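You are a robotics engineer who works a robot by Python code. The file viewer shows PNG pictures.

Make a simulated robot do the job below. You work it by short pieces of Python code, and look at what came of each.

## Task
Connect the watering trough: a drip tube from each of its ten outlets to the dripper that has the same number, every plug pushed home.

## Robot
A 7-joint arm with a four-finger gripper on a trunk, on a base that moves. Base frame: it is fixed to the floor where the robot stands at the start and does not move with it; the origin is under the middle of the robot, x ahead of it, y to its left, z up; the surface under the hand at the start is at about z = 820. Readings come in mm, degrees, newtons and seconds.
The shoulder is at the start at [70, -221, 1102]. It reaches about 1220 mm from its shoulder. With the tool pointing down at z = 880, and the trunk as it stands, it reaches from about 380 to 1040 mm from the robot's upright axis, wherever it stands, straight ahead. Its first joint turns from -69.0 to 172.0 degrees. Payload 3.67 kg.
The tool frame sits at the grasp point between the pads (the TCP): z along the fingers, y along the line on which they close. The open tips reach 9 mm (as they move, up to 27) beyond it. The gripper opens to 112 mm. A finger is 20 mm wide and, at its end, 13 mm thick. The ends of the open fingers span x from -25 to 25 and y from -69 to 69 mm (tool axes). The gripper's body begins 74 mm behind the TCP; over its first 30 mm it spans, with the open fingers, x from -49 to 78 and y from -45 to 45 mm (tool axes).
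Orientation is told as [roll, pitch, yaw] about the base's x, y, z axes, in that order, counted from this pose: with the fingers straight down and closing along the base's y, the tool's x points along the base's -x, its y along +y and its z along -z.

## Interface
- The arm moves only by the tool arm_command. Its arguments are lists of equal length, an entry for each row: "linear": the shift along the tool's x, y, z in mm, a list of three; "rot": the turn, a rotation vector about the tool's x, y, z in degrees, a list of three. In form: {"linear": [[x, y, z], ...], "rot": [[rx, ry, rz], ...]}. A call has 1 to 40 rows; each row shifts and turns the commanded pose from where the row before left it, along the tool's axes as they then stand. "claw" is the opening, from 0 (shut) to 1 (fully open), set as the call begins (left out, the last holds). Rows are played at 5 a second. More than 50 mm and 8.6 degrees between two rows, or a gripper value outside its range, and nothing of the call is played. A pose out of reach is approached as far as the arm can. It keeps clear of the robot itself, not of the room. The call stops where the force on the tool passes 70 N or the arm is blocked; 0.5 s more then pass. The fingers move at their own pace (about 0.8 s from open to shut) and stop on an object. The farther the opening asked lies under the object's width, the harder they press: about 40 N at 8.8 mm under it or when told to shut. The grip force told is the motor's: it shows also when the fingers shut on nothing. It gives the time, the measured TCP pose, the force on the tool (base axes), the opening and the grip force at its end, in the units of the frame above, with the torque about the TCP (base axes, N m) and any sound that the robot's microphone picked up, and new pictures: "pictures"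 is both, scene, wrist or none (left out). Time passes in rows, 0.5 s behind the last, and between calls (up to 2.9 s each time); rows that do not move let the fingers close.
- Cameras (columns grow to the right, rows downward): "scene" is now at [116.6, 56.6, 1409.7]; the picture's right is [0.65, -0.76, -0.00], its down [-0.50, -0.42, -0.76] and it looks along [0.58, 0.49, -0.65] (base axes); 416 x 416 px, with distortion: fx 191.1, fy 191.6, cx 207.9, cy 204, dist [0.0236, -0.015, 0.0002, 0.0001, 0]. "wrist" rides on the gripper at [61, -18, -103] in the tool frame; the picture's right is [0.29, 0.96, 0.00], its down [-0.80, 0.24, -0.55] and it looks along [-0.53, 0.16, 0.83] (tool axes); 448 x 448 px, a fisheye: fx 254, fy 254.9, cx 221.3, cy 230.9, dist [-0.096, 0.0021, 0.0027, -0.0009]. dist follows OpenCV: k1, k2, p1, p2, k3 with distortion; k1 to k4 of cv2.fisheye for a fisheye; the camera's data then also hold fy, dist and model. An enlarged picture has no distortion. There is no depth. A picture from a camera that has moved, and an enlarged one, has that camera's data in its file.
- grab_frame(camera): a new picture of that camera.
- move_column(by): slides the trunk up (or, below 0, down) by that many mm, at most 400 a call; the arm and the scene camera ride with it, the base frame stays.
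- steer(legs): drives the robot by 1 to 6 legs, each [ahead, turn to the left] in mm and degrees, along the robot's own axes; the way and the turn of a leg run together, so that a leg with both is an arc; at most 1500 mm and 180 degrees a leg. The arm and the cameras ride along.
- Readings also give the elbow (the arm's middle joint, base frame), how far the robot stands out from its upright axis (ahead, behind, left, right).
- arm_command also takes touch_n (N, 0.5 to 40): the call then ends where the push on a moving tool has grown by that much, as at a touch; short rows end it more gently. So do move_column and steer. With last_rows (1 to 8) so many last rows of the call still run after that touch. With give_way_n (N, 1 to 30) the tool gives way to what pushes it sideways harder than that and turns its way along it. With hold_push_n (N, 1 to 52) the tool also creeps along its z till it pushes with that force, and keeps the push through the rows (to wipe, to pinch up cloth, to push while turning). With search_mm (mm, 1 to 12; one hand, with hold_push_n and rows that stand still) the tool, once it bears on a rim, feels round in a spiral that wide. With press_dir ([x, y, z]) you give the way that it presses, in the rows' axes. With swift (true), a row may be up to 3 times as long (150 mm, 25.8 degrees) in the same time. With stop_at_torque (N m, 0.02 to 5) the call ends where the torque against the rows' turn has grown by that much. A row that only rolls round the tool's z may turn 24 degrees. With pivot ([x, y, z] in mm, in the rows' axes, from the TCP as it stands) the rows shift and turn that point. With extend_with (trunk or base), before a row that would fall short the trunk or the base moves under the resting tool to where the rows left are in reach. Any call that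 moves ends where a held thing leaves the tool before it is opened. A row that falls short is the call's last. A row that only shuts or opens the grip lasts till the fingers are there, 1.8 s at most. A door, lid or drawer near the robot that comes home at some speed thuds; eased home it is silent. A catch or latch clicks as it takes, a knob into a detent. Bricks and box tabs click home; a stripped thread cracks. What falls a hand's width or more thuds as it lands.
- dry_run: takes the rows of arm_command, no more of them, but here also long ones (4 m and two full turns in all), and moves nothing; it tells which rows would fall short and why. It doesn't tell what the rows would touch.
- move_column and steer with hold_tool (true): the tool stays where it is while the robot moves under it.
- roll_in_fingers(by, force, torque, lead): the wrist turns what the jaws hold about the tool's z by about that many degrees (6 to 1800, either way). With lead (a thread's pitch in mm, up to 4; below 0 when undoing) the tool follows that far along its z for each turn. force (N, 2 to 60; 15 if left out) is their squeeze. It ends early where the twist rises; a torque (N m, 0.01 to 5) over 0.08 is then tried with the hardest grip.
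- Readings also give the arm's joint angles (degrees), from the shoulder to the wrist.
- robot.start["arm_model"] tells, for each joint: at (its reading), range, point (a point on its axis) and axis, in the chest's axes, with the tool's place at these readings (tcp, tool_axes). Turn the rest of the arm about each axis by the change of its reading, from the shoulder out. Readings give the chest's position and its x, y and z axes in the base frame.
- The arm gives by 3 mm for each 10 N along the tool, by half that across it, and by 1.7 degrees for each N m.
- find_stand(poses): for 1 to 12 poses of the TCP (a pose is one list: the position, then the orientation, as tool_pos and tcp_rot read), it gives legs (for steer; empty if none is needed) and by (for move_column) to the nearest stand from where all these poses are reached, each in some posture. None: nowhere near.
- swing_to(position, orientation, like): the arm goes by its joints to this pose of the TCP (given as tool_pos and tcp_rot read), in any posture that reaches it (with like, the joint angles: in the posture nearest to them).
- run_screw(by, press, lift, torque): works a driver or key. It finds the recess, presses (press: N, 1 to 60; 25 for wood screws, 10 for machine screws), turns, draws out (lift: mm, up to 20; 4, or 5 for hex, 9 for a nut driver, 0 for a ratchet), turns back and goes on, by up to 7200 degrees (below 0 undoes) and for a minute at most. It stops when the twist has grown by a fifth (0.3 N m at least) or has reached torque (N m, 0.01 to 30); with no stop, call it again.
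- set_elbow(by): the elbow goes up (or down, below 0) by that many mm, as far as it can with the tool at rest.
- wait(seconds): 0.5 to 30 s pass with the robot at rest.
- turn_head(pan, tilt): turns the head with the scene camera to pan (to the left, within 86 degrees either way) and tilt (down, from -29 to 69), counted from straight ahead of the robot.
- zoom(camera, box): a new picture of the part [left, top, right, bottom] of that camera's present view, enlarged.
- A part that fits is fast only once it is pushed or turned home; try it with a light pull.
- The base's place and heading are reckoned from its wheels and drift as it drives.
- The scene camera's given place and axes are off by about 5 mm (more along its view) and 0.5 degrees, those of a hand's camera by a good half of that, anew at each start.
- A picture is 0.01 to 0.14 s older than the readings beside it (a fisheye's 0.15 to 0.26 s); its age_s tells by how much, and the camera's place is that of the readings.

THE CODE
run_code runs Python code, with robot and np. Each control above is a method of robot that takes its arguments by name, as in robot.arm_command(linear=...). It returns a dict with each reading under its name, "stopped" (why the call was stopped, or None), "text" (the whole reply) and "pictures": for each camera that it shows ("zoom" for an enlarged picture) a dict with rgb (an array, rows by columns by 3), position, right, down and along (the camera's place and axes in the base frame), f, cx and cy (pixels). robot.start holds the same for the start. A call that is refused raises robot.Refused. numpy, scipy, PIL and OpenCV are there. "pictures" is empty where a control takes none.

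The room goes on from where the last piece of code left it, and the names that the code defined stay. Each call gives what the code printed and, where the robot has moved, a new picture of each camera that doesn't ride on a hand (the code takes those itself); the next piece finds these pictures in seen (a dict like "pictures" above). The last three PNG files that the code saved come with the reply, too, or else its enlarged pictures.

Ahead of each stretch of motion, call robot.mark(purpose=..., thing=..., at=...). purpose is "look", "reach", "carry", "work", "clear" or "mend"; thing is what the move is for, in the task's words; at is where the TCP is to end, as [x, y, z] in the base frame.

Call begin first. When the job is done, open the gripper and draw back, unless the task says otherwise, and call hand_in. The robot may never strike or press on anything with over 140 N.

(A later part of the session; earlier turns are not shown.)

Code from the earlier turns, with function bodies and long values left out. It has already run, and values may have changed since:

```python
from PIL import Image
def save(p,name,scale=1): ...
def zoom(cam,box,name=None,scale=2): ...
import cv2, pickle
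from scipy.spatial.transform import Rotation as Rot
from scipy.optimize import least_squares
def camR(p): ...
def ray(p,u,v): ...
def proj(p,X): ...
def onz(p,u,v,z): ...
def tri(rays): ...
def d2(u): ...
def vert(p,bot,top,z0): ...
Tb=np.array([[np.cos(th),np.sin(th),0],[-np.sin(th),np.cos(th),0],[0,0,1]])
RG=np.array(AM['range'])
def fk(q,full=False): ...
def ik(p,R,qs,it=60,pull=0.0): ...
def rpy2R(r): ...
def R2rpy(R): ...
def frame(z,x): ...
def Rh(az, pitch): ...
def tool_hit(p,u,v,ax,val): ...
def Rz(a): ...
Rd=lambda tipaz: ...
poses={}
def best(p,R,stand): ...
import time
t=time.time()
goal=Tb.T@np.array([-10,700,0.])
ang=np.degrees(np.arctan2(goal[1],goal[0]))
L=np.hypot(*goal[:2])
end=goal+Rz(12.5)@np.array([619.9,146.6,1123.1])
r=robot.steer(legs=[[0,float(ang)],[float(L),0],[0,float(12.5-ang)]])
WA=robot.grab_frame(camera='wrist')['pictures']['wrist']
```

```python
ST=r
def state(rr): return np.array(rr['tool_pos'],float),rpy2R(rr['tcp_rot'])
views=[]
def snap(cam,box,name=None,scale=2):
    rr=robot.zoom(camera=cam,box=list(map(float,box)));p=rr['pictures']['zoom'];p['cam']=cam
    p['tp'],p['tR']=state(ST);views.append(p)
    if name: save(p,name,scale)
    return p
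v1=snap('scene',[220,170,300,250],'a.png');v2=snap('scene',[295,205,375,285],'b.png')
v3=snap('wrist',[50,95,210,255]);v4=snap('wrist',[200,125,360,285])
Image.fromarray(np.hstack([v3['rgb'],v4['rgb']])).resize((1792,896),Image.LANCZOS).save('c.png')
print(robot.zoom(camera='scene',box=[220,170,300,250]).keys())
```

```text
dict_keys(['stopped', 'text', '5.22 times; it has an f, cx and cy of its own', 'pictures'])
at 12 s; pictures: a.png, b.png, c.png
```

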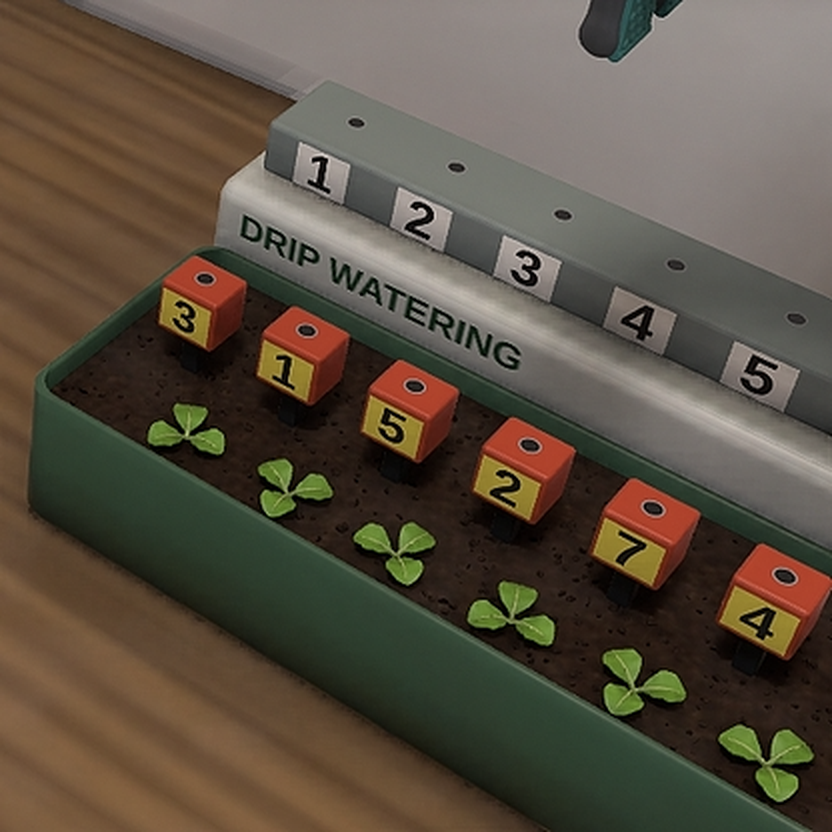

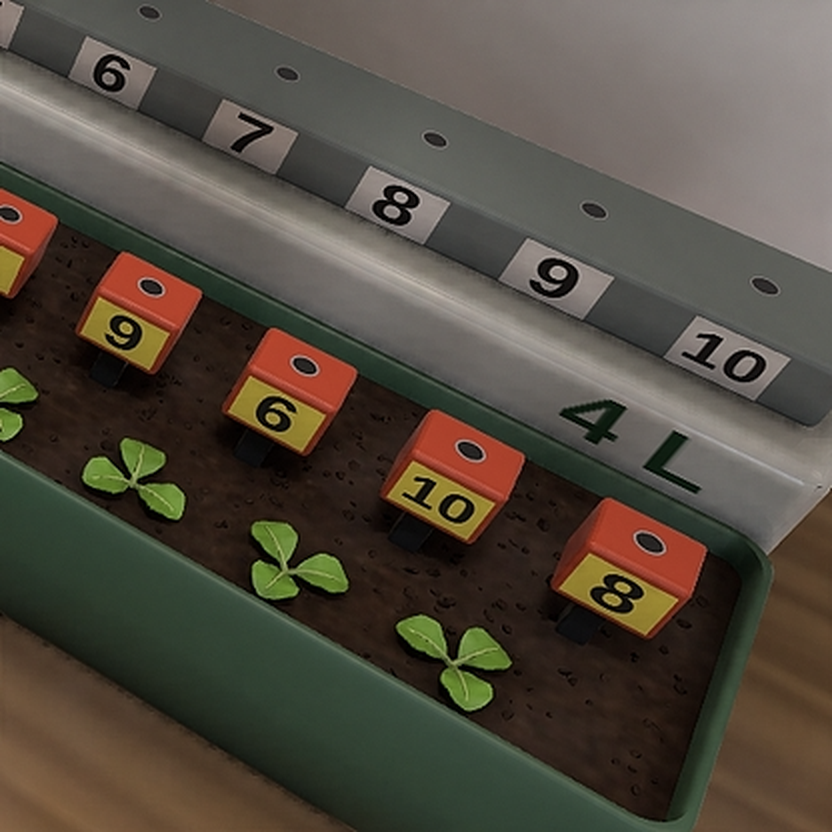

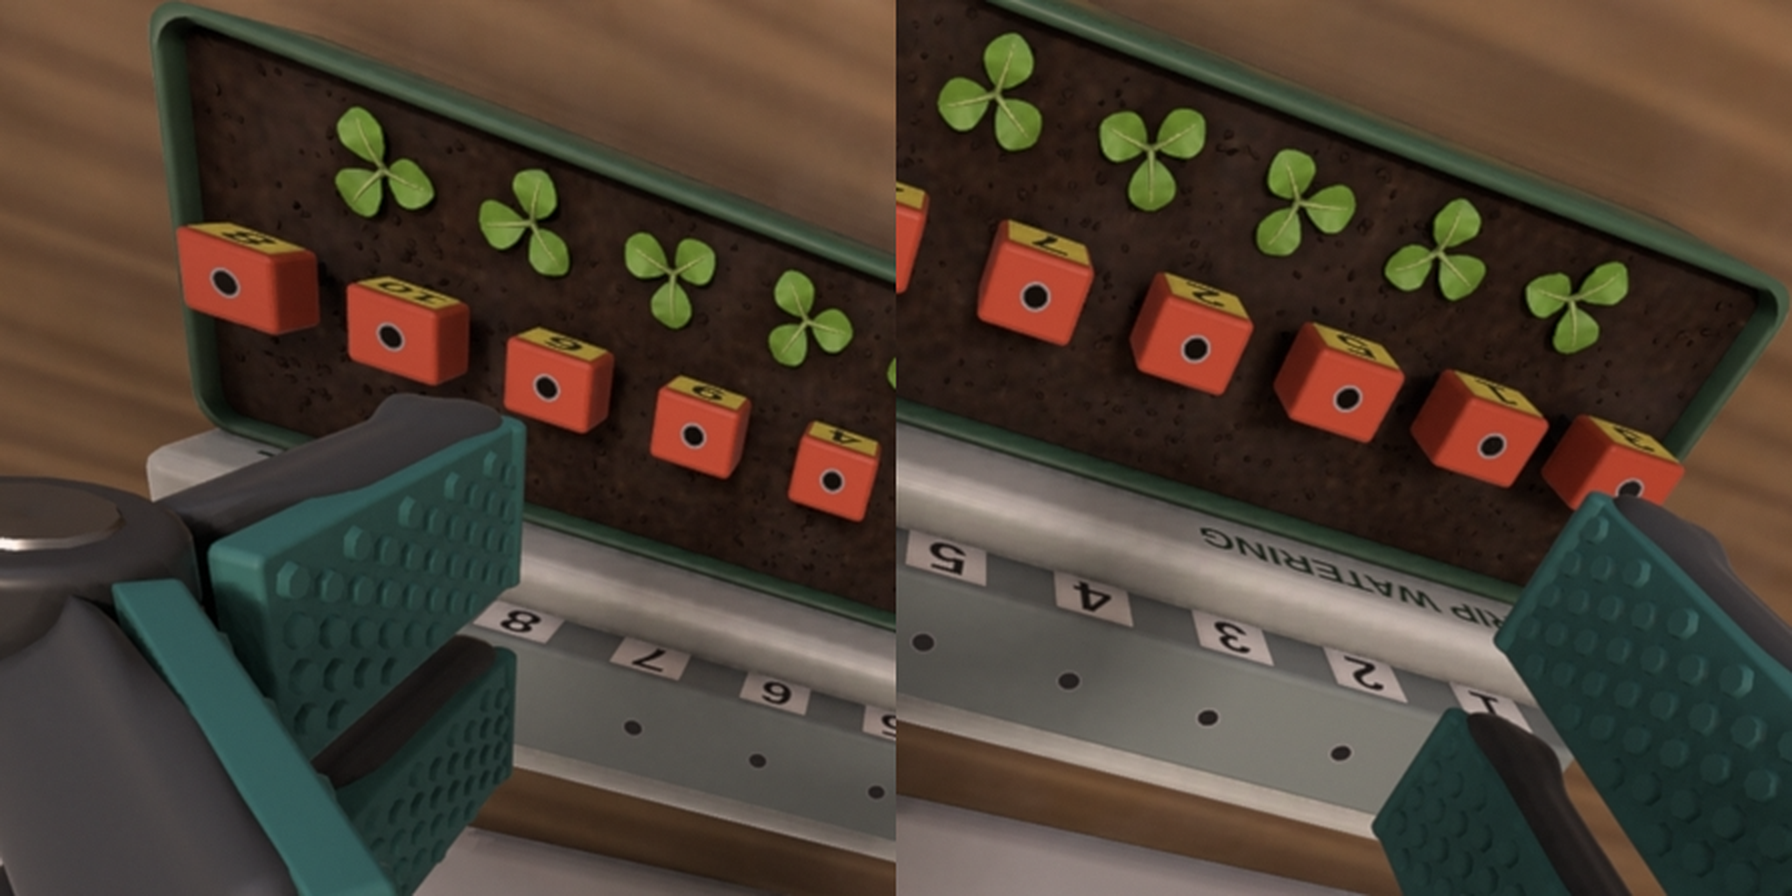

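```python
def darkc(p,u,v,rad=7):
    g=p['rgb'].astype(float).max(2)
    g=cv2.resize(g,None,fx=4,fy=4,interpolation=cv2.INTER_CUBIC);U,V=int(round((u+.5)*4-.5)),int(round((v+.5)*4-.5));r=int(rad*4)
    x0,y0=max(U-r,0),max(V-r,0);s=g[y0:V+r+1,x0:U+r+1]
    c=np.median(g[V-2:V+3,U-2:U+3]);t=c+.45*(np.percentile(s,75)-c)
    n,lab=cv2.connectedComponents((s<t).astype(np.uint8));l=lab[V-y0,U-x0]
    ys,xs=np.nonzero(lab==l)
    return ((xs.mean()+x0+.5)/4-.5,(ys.mean()+y0+.5)/4-.5,len(xs)/16)
obs=[]
def add(p,lst,rad=8):
    for k,(u,v) in lst.items():
        a=darkc(p,d2(u),d2(v),rad);print(k,np.round([a[0]-d2(u),a[1]-d2(v),a[2]],1),end=' ');obs.append((p,k,a[0],a[1]))
    print()
add(v1,{'o1':(357,122),'o2':(457,167),'o3':(563,215),'o4':(677,265),'o5':(796,318),'d1':(205,279),'d2':(306,331),'d3':(414,386),'d4':(530,445),'d5':(653,509),'d6':(785,576)})
add(v2,{'o6':(149,12),'o7':(287,74),'o8':(435,140),'o9':(594,210),'o10':(765,286),'d7':(152,287),'d8':(305,366),'d9':(471,450),'d10':(650,543)},9)
add(v3,{'d10':(226,283),'d9':(391,336),'d8':(546,387),'d7':(693,436),'d6':(832,481),'o7':(633,728),'o6':(757,761),'o5':(876,792)},9)
add(v4,{k:(u-896,v) for k,(u,v) in {'d5':(1036,296),'d4':(1196,348),'d3':(1347,398),'d2':(1492,445),'o5':(923,642),'o4':(1069,681),'o3':(1208,718),'o2':(1341,753)}.items()},9)
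for k in [a+str(i) for a in 'od' for i in range(1,11)]:
    rs=[ray(p,u,v) for p,kk,u,v in obs if kk==k]
    if len(rs)>1: X,e=tri(rs);print(k,X,Tb@X,np.round(e,1))
robot.mark(purpose='reach',thing='drip tubes and watering trough',at=[375,951,1223])
ST=robot.move_column(by=100);print(ST['text'])
ST=robot.turn_head(pan=-12,tilt=42);print(ST['text'])
```

```text
o1 [-0.5  0.2 25.7] o2 [-0.4  0.1 28.4] o3 [-0.2 -0.2 30.8] o4 [-0.7 -0.1 33.7] o5 [ 0.   0.2 36.4] d1 [-0.1 -0.3 31.3] d2 [ 0.2 -0.3 35.2] d3 [ 0.2 -0.  38.6] d4 [-0.2  0.  42.4] d5 [-0.1 -0.5 47.4] d6 [-0.2 -0.1 52.6] 
o6 [-0.   0.1 42.3] o7 [-0.  -0.2 45.4] o8 [-0.1 -0.4 51.2] o9 [-0.1 -0.  57.2] o10 [-0.2 -0.1 64.6] d7 [-0.5 -0.1 59.9] d8 [-0.3 -0.3 67.9] d9 [-0.5  0.2 77.2] d10 [-0.4 -0.3 87.6] 
d10 [-0.7 -0.3 97.3] d9 [-0.4  0.3 86.6] d8 [ 0.1  0.2 79.7] d7 [ 0.  -0.3 71.8] d6 [-0.1 -0.2 66. ] o7 [-0.2 -0.3 44.2] o6 [ 0.1 -0.3 40.2] o5 [-0.1 -0.  37.5] 
d5 [ -0.5   0.2 104.3] d4 [-0.3  0.3 95.4] d3 [ 0.2  0.2 88. ] d2 [-0.1  0.3 81.1] o5 [-0.1  0.1 66.2] o4 [-0.2 -0.2 61.5] o3 [-0.2 -0.3 54.5] o2 [-0.2 -0.  50.8] 
o2 [ 467.9 1132.1  952.8] [710.6 997.9 952.8] [1.6 1.6]
o3 [ 479.3 1088.6  951. ] [711.9 952.8 951. ] [1.6 1.6]
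o4 [ 491.2 1044.8  948.8] [713.7 907.6 948.8] [1.5 1.5]
o5 [ 503.2 1000.9  946.5] [715.4 862.  946.5] [1.6 0.8 0.9]
o6 [514.4 955.3 945.5] [716.1 815.1 945.5] [0.8 0.8]
o7 [524.8 909.7 945.2] [716.  768.3 945.2] [0.3 0.3]
d2 [ 368.7 1110.3  931.8] [609.  998.9 931.8] [1.4 1.4]
d3 [ 379.2 1066.1  930.7] [609.3 953.4 930.7] [1.4 1.4]
d4 [ 389.8 1021.7  929.5] [609.6 907.8 929.5] [1.2 1.2]
d5 [400.4 977.  928.4] [610.  861.9 928.4] [1. 1.]
d6 [410.9 931.9 927.6] [610.  815.6 927.6] [0.7 0.7]
d7 [421.3 886.7 927.1] [609.9 769.2 927.1] [0.4 0.4]
d8 [431.4 841.4 927. ] [609.7 722.8 927. ] [0. 0.]
d9 [441.5 796.2 927.1] [609.3 676.5 927.1] [0.3 0.3]
d10 [451.5 751.  927.2] [608.8 630.2 927.2] [0.7 0.7]
t: 13.8
tool_pos: [375.0, 949.3, 1222.1]
tcp_rot: [0.0, 0.1, 14.3]
ft_force: [0.3, 0.3, -0.2]
ft_torque: [0.02, 0.01, 0.0]
grip_width: 112.0
gripper_force: 0.0
joint angles: [157.7, -7.7, 36.4, 99.2, -8.5, -58.6, 41.0]
elbow: [125.6, 600.4, 1663.2]
trunk travel left (down, up): [-650.0, 190.0]
robot x, y, heading: [-190.9, 655.5, 14.4]
stands out: [687.0, 280.0, 300.0, 300.0]
chest position: [-190.4, 655.1, 1200.2]
chest axes: [[0.9691, 0.2469, -0.0003], [-0.2469, 0.9691, 0.0002], [0.0004, -0.0001, 1.0]]
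head pan, tilt: [40.4, 40.8]
t: 15.4
tool_pos: [374.7, 949.4, 1222.5]
tcp_rot: [0.0, 0.1, 14.3]
ft_force: [0.1, -0.5, 0.1]
ft_torque: [0.03, -0.03, -0.05]
grip_width: 112.0
gripper_force: 0.1
joint angles: [157.7, -7.7, 36.4, 99.2, -8.5, -58.6, 41.0]
elbow: [125.6, 600.4, 1663.2]
trunk travel left (down, up): [-650.0, 190.0]
robot x, y, heading: [-190.9, 655.5, 14.4]
stands out: [687.0, 280.0, 300.0, 300.0]
chest position: [-190.6, 655.2, 1200.3]
chest axes: [[0.9691, 0.2468, -0.0002], [-0.2468, 0.9691, 0.0001], [0.0002, -0.0001, 1.0]]
head pan, tilt: [-12.1, 42.0]
at 15 s; pictures: scene
```

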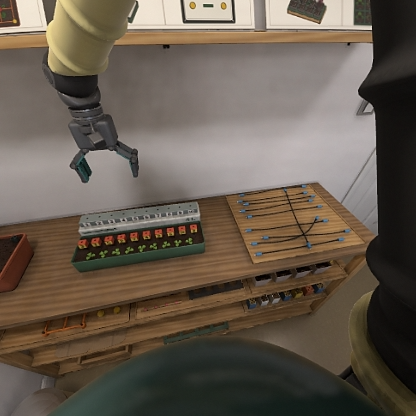

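```python
v5=snap('scene',[72,185,147,260]);v6=snap('scene',[135,185,210,260])
v7=snap('wrist',[80,120,220,260]);v8=snap('wrist',[200,140,340,280])
def sheet(ps,name,scale=2,ncol=2):
    ims=[np.array(Image.fromarray(p['rgb']).resize((int(p['rgb'].shape[1]*scale),int(p['rgb'].shape[0]*scale)),Image.LANCZOS)) for p in ps]
    H=max(i.shape[0] for i in ims);W=max(i.shape[1] for i in ims);nr=(len(ims)+ncol-1)//ncol
    o=np.zeros((H*nr,W*min(ncol,len(ims)),3),np.uint8)
    for k,i in enumerate(ims): o[(k//ncol)*H:(k//ncol)*H+i.shape[0],(k%ncol)*W:(k%ncol)*W+i.shape[1]]=i
    Image.fromarray(o).save(name)
P0={}
for i in range(10):
    P0[f'o{i+1}']=Tb.T@np.array([715.5,1045.5-46.2*i,945.3]);P0[f'd{i+1}']=Tb.T@np.array([609.6,1046.5-46.2*i,927.2])
def auto(p,P,rad=7,sr=9,show=True):
    g=cv2.GaussianBlur(p['rgb'].astype(np.float32).max(2),(0,0),1.5);bg=cv2.GaussianBlur(g,(0,0),5);out={}
    for k,X in P.items():
        u,v=proj(p,X)[0];U,V=int(round(u)),int(round(v));H,W=g.shape
        if not(sr+3<U<W-sr-3 and sr+3<V<H-sr-3):continue
        s=(g-bg)[V-sr:V+sr+1,U-sr:U+sr+1];j,i=np.unravel_index(s.argmin(),s.shape)
        a=darkc(p,U-sr+i,V-sr+j,rad);out[k]=a
        if show:print(k,np.round([a[0]-u,a[1]-v,a[2]],1),end=' ')
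    print();return out
A={i:auto(p,P0,rad=6,sr=7) for i,p in enumerate((v5,v6,v7,v8))}
sheet([v5,v6],'a.png');sheet([v7,v8],'b.png')
v9=snap('scene',[225,170,360,270],'c.png',3)
```

```text
o1 [ 4.1 -3.2 42.1] d1 [ 7.8 -5.  55.9] o2 [ 3.7 -2.8 41.2] d2 [ 6.9 -4.4 54.6] o3 [ 3.5 -2.3 39.9] d3 [ 6.2 -3.9 52.8] o4 [ 3.3 -2.  38.7] d4 [ 5.6 -3.3 52.9] o5 [ 3.1 -1.7 37.8] d5 [ 4.9 -2.8 50.9] d6 [ 4.5 -2.3 49.4] 
o6 [ 3.  -1.3 36.4] d6 [ 4.5 -2.4 49.6] o7 [ 3.  -1.1 36.2] d7 [ 4.1 -1.9 48.1] o8 [ 2.9 -0.7 35.9] d8 [ 3.7 -1.4 46.9] o9 [ 3.1 -0.4 34.2] d9 [ 3.5 -1.1 45.8] o10 [ 3.2 -0.2 33.2] d10 [ 3.3 -0.6 44.7] 
o5 [ 5.1  1.3 53.1] o6 [ 4.3  0.8 56.9] d6 [ 3.3  1.8 82.8] o7 [ 3.3  0.4 61.6] d7 [ 2.8  1.3 85.1] o8 [ 2.2 -0.1 64.6] d8 [ 2.1  0.7 87.1] o9 [-2.8 -8.  34.9] d9 [ 2.3  1.6 83.1] o10 [-7.8 -4.2 69.1] 
o1 [ 9.   3.4 53.4] d1 [ 5.8  3.8 75.6] o2 [ 8.4  3.  57.7] d2 [ 5.5  3.6 80.5] o3 [ 7.6  2.6 61.1] d3 [ 5.   3.3 84.6] o4 [ 6.8  2.1 65.1] d4 [ 4.8  2.9 87.9] o5 [ 5.8  1.7 68.8] d5 [ 4.2  3.2 86.8]
at 15 s; pictures: a.png, b.png, c.png
```

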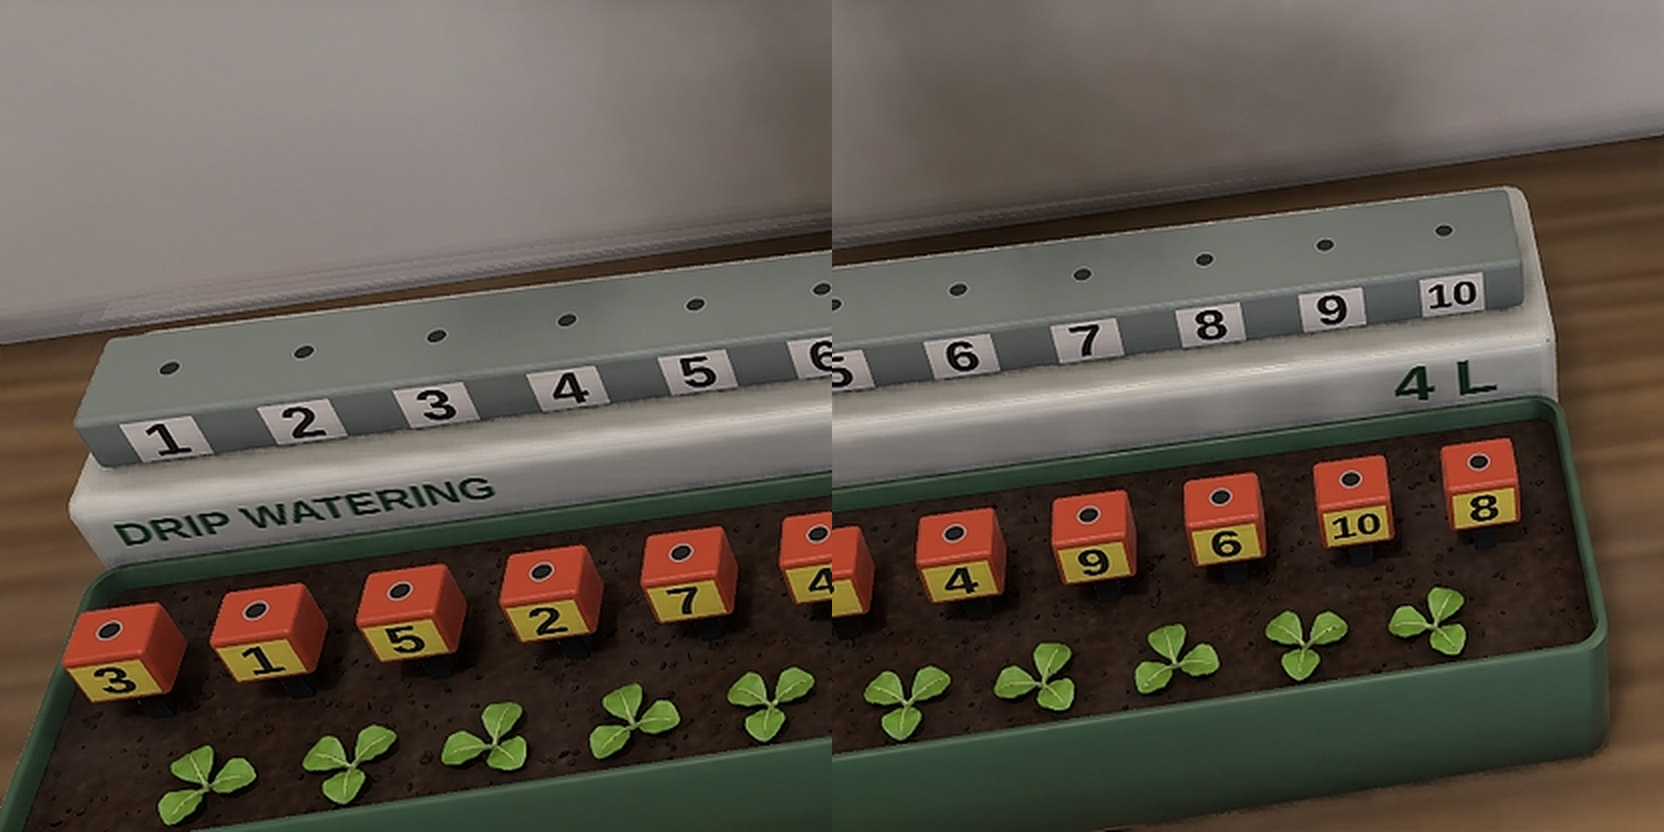

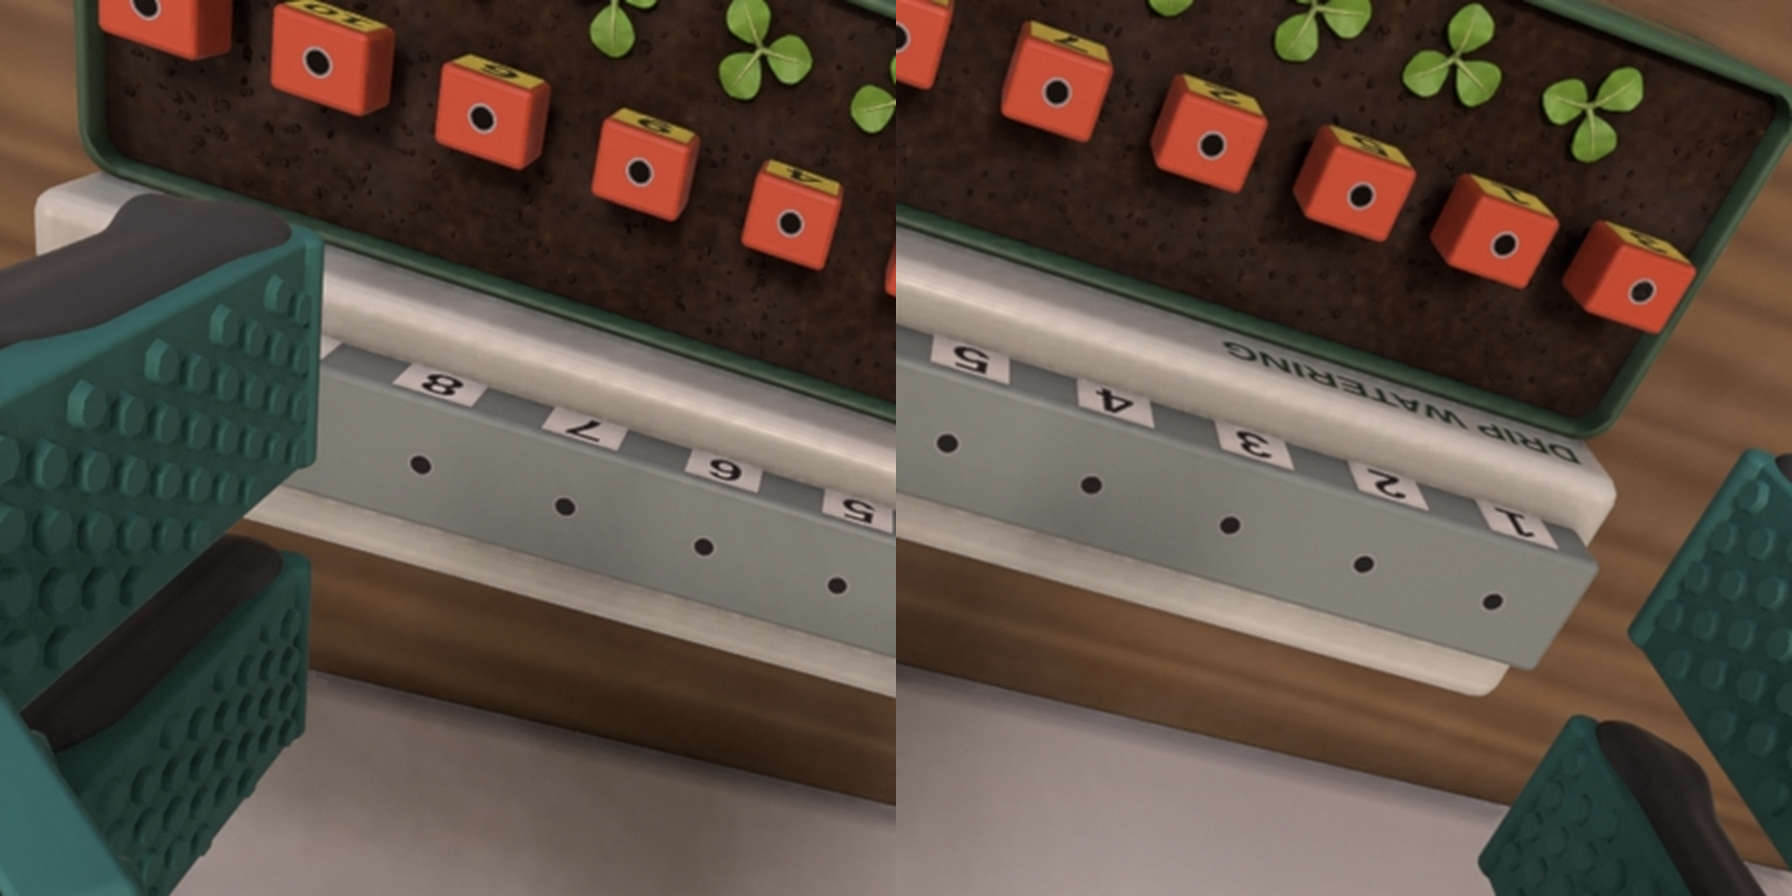

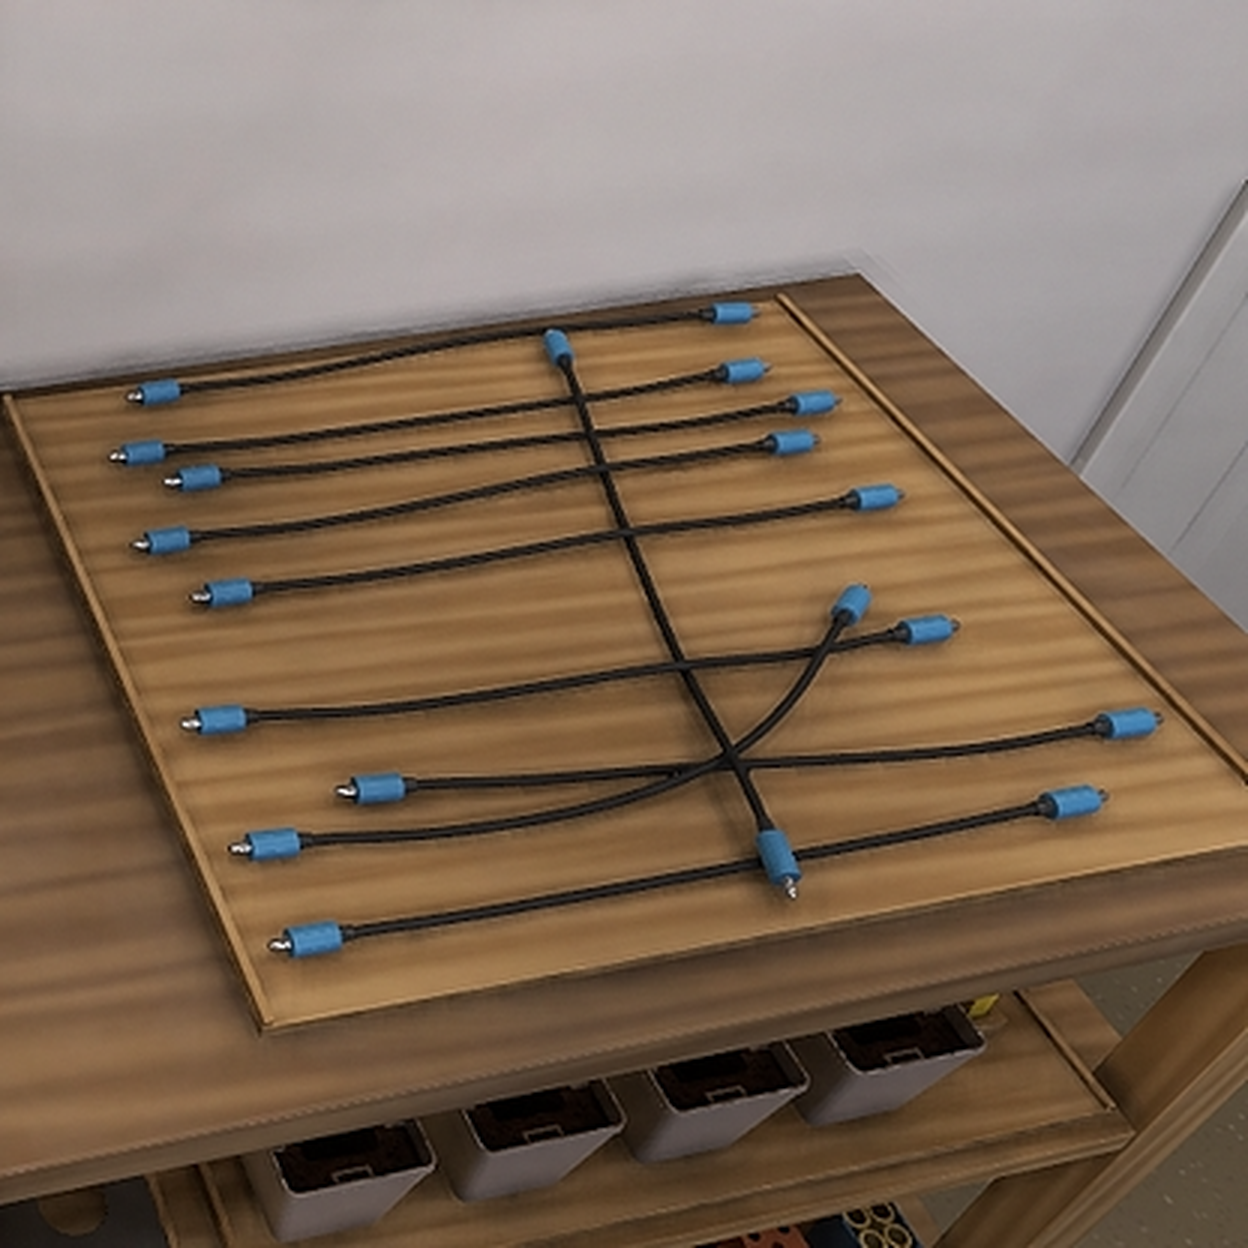

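```python
for p,a,bad in ((v5,A[0],()),(v6,A[1],()),(v7,A[2],('o9','o10')),(v8,A[3],())):
    for k,(u,v,_) in a.items():
        if k not in bad: obs.append((p,k,u,v))
def key(p): return (p['cam'],)+tuple(np.round(np.array(p['position'])/3).astype(int))
def corr(p,c):
    R=camR(p);q=dict(p);q['position']=np.array(p['position'])+R@c[:3]
    R2=R@Rot.from_rotvec(np.radians(c[3:6])).as_matrix();q['right'],q['down'],q['along']=R2.T;return q
def sock(g,k):
    i=int(k[1:])-1;Q=Rz(g[2]);o=np.array([g[0],g[1],0])
    return o+Q@np.array([0 if k[0]=='o' else -g[4],-g[3]*i+(0 if k[0]=='o' else g[7]),g[5] if k[0]=='o' else g[6]])
def bundle(obs,g0,extra=None):
    ks=sorted({key(p) for p,*_ in obs});n=len(ks)
    def res(x):
        g=x[:8];cs={'scene':x[8:14],'wrist':x[14:20]};e=x[20:].reshape(n,6);out=[];cache={}
        for p,k,u,v in obs:
            if id(p) not in cache: cache[id(p)]=corr(p,cs[p['cam']]+e[ks.index(key(p))])
            out+=list((proj(cache[id(p)],sock(g,k))[0]-[u,v])/.25)
        out+=list(x[8:14]/[4,4,7,.4,.4,.4])+list(x[14:20]/[2.2,2.2,4,.25,.25,.25])+list((e/[.3,.3,.3,.04,.04,.04]).ravel())+[g[7]/.3]
        if extra: out+=list(extra(x))
        return np.array(out)
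    s=least_squares(res,np.r_[g0,np.zeros(12+6*n)],loss='soft_l1',f_scale=2)
    C=np.linalg.inv(s.jac.T@s.jac);sd=np.sqrt(np.diag(C))
    with np.printoptions(precision=2):
        print('g',s.x[:8],'\n sd',sd[:8],'\nscene',s.x[8:14],sd[8:14],'\nwrist',s.x[14:20],sd[14:20],'\nrms px',np.sqrt(np.mean(s.fun[:2*len(obs)]**2))*.25)
    return s
g0=np.r_[P0['o1'][:2],13,46.2,106,945,927,0]
s=bundle(obs,g0)
print(s.x[20:].reshape(-1,6).round(2).tolist())
va=snap('scene',[275,195,305,225]);vb=snap('scene',[285,228,325,268]);vc=snap('scene',[270,185,300,215]);vd=snap('scene',[60,100,150,190])
sheet([va,vb,vc,vd],'a.png')
```

```text
g [ 459.43 1180.69   12.76   46.18  102.88  947.76  927.57   -0.  ] 
 sd [2.56 2.5  0.17 0.16 0.38 3.67 3.69 0.05] 
scene [-0.35 -3.83 -2.22 -0.35 -0.23 -0.17] [0.68 2.2  2.15 0.08 0.13 0.12] 
wrist [-0.32 -0.3   3.37  0.23 -0.05  0.04] [1.57 1.78 3.15 0.1  0.11 0.14] 
rms px 0.11395816208422216
[[-0.02, 0.07, 0.08, -0.02, 0.01, -0.0], [0.02, -0.09, -0.08, 0.01, -0.01, 0.0], [0.3, 0.12, -0.13, -0.01, 0.06, -0.01], [-0.31, -0.13, 0.15, 0.02, -0.06, 0.01]]
at 15 s; pictures: a.png
```

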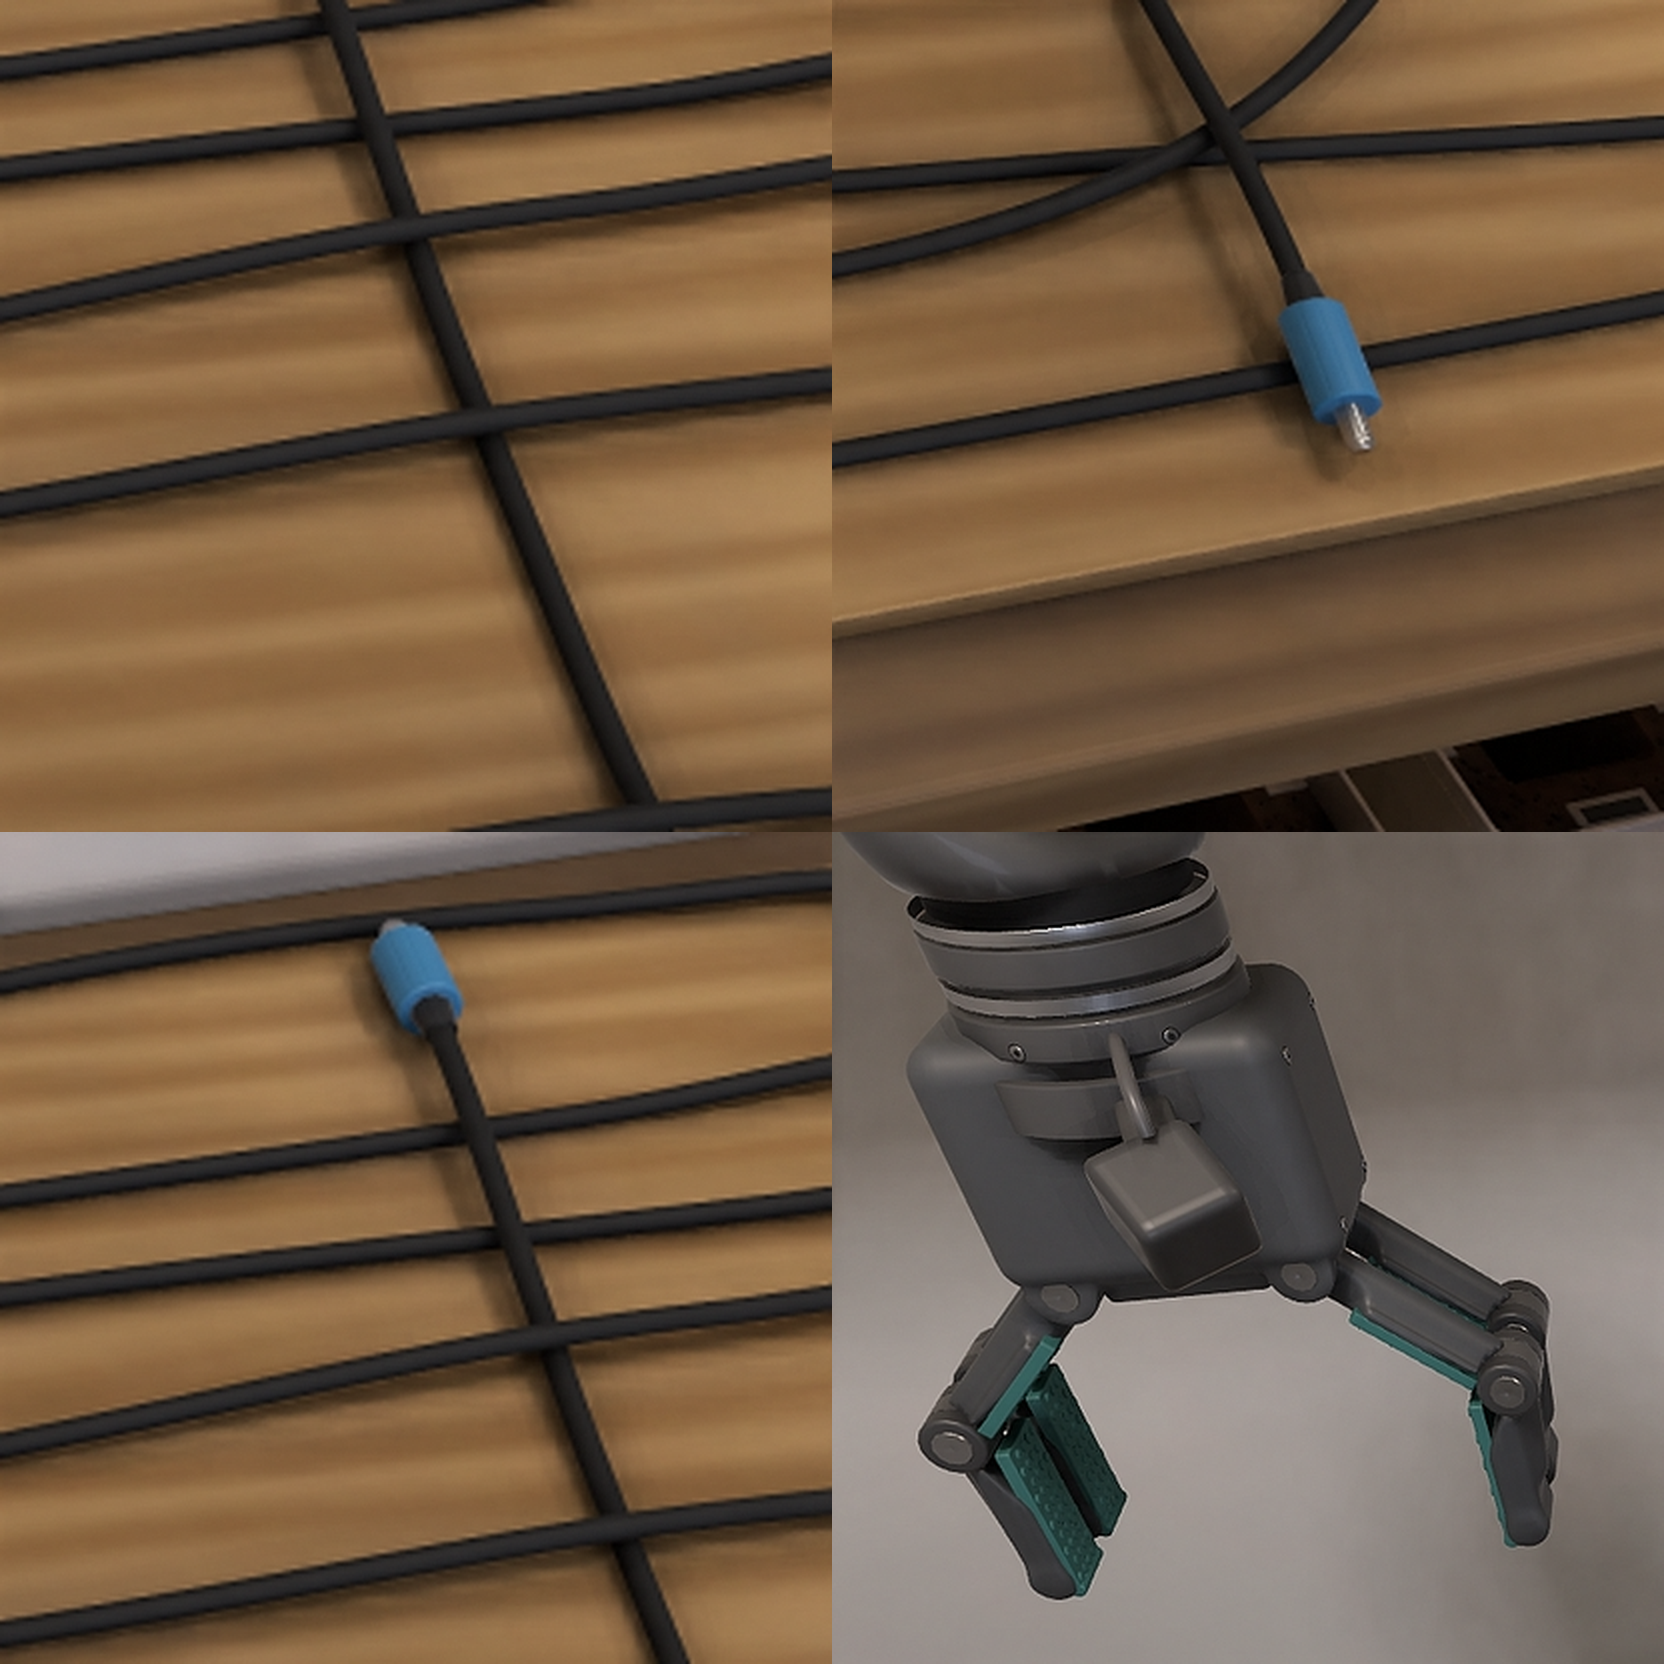

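```python
CS={'scene':s.x[8:14].copy(),'wrist':s.x[14:20].copy()};G=s.x[:8].copy()
def cc(p): return corr(p,CS[p['cam']])
def toolray(p,u,v):
    o,d=ray(cc(p),u,v);return p['tR'].T@(o-p['tp']),p['tR'].T@d
for k,(u,v,ax,val) in {'NL top':(80,228,1,41),'NR top':(446,218,1,-41),'FR top':(473,143,1,-41),'NL bot':(173,448,2,-76),'NR bot':(503,428,2,-76),'FR bot':(536,358,2,-76),'screwN':(455,222,1,-43),'screwF':(479,168,1,-43),'screwNb':(513,391,1,-43),'screwFb':(533,334,1,-43),'pinL':(228,467,0,27),'pinR':(466,445,0,27),'kneeL':(119,613,0,26),'kneeR':(674,561,0,26),'tipL25':(250,764,1,56),'tipL5':(270,717,1,56),'tipL-5':(278,704,1,56),'tipL-25':(294,663,1,56),'ringL':(80,85,0,0),'ringR':(385,45,0,0)}.items():
    o,d=toolray(vd,d2(u),d2(v));print(k,o+d*(val-o[ax])/d[ax])
print('wrist view pad corners')
for k,(p,u,v,yv) in {'L25':(v7,322,232,-56),'L5':(v7,316,465,-56),'L-5':(v7,311,560,-56),'L-25':(v7,305,735,-56),'R25':(v8,1750-896,450,56),'R5':(v8,1628-896,634,56),'R-5':(v8,1573-896,717,56),'R-25':(v8,1478-896,862,56)}.items():
    o,d=toolray(p,d2(u),d2(v));print(k,o+d*(yv-o[1])/d[1],o+d*(9-o[2])/d[2])
WA['cam']='wrist';WA['tp'],WA['tR']=state(r)
for k,(u,v) in {'edge1':(320,675),'edge2':(450,697),'edge3':(630,708)}.items():
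    o,d=toolray(WA,d2(u),d2(v));print(k,o+d*(-74-o[2])/d[2])
```

```text
NL top [  15.9   41.  -137.5]
NR top [  29.4  -41.  -138.4]
FR top [ -15.3  -41.  -141.1]
NL bot [ -1.8  51.6 -76. ]
NR bot [  3.7 -30.5 -76. ]
FR bot [-40.6 -33.1 -76. ]
screwN [  30.7  -43.  -137.9]
screwF [  -5.3  -43.  -138.2]
screwNb [ 30.1 -43.  -96.8]
screwFb [ -5.6 -43.  -96.5]
pinL [ 27.   28.8 -82.5]
pinR [ 27.  -27.  -82.7]
kneeL [ 26.   69.9 -45.7]
kneeR [ 26.  -67.7 -44.6]
tipL25 [30.  56.   1.3]
tipL5 [ 7.  56.   1.2]
tipL-5 [-1.  56.   2.1]
tipL-25 [-22.   56.    1.4]
ringL [   0.    34.2 -163.3]
ringR [  -0.   -32.7 -168. ]
wrist view pad corners
L25 [ 21.  -56.   10.7] [ 21.6 -55.4   9. ]
L5 [ -1.3 -56.   11.5] [  0.1 -55.1   9. ]
L-5 [-11.6 -56.   11.2] [-10.2 -55.2   9. ]
L-25 [-33.8 -56.   11.5] [-31.8 -55.1   9. ]
R25 [24.8 56.  -0.6] [21.5 62.9  9. ]
R5 [ 5.8 56.  -0.6] [ 0.7 62.9  9. ]
R-5 [-3.9 56.  -0.6] [-9.9 62.9  9. ]
R-25 [-22.9  56.   -0.8] [-30.9  63.    9. ]
edge1 [ 15.6 -17.5 -74. ]
edge2 [ 16.   -4.4 -74. ]
edge3 [ 15.9  17.8 -74. ]
at 15 s; pictures: none, as the robot has not moved
```

```python
pa=snap('wrist',[80,135,140,195]);pb=snap('wrist',[80,190,140,250]);pc=snap('wrist',[305,195,365,255]);pd=snap('wrist',[285,240,345,300])
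sheet([pa,pb,pc,pd],'a.png')
for p in (pa,pb,pc,pd):
    for x in (25,5,-5,-25):
        for y in (-56,56):
            uv=proj(p,p['tp']+p['tR']@np.array([x,y,7.]))[0]
            if 0<uv[0]<448 and 0<uv[1]<448: print(x,y,uv*2,end='; ')
    print()
```

```text
25 -56 [575.1 191.6]; 5 -56 [558.5 627.3]; -5 -56 [551.3 816.2]; 
-5 -56 [495.7 136.7]; -25 -56 [481.4 514.2]; 
25 56 [371.7 148.9]; 5 56 [144.  512.1]; -5 56 [ 43.4 672.7]; 
-5 56 [301.3  91.9]; -25 56 [113.3 392. ];
at 15 s; pictures: a.png
```

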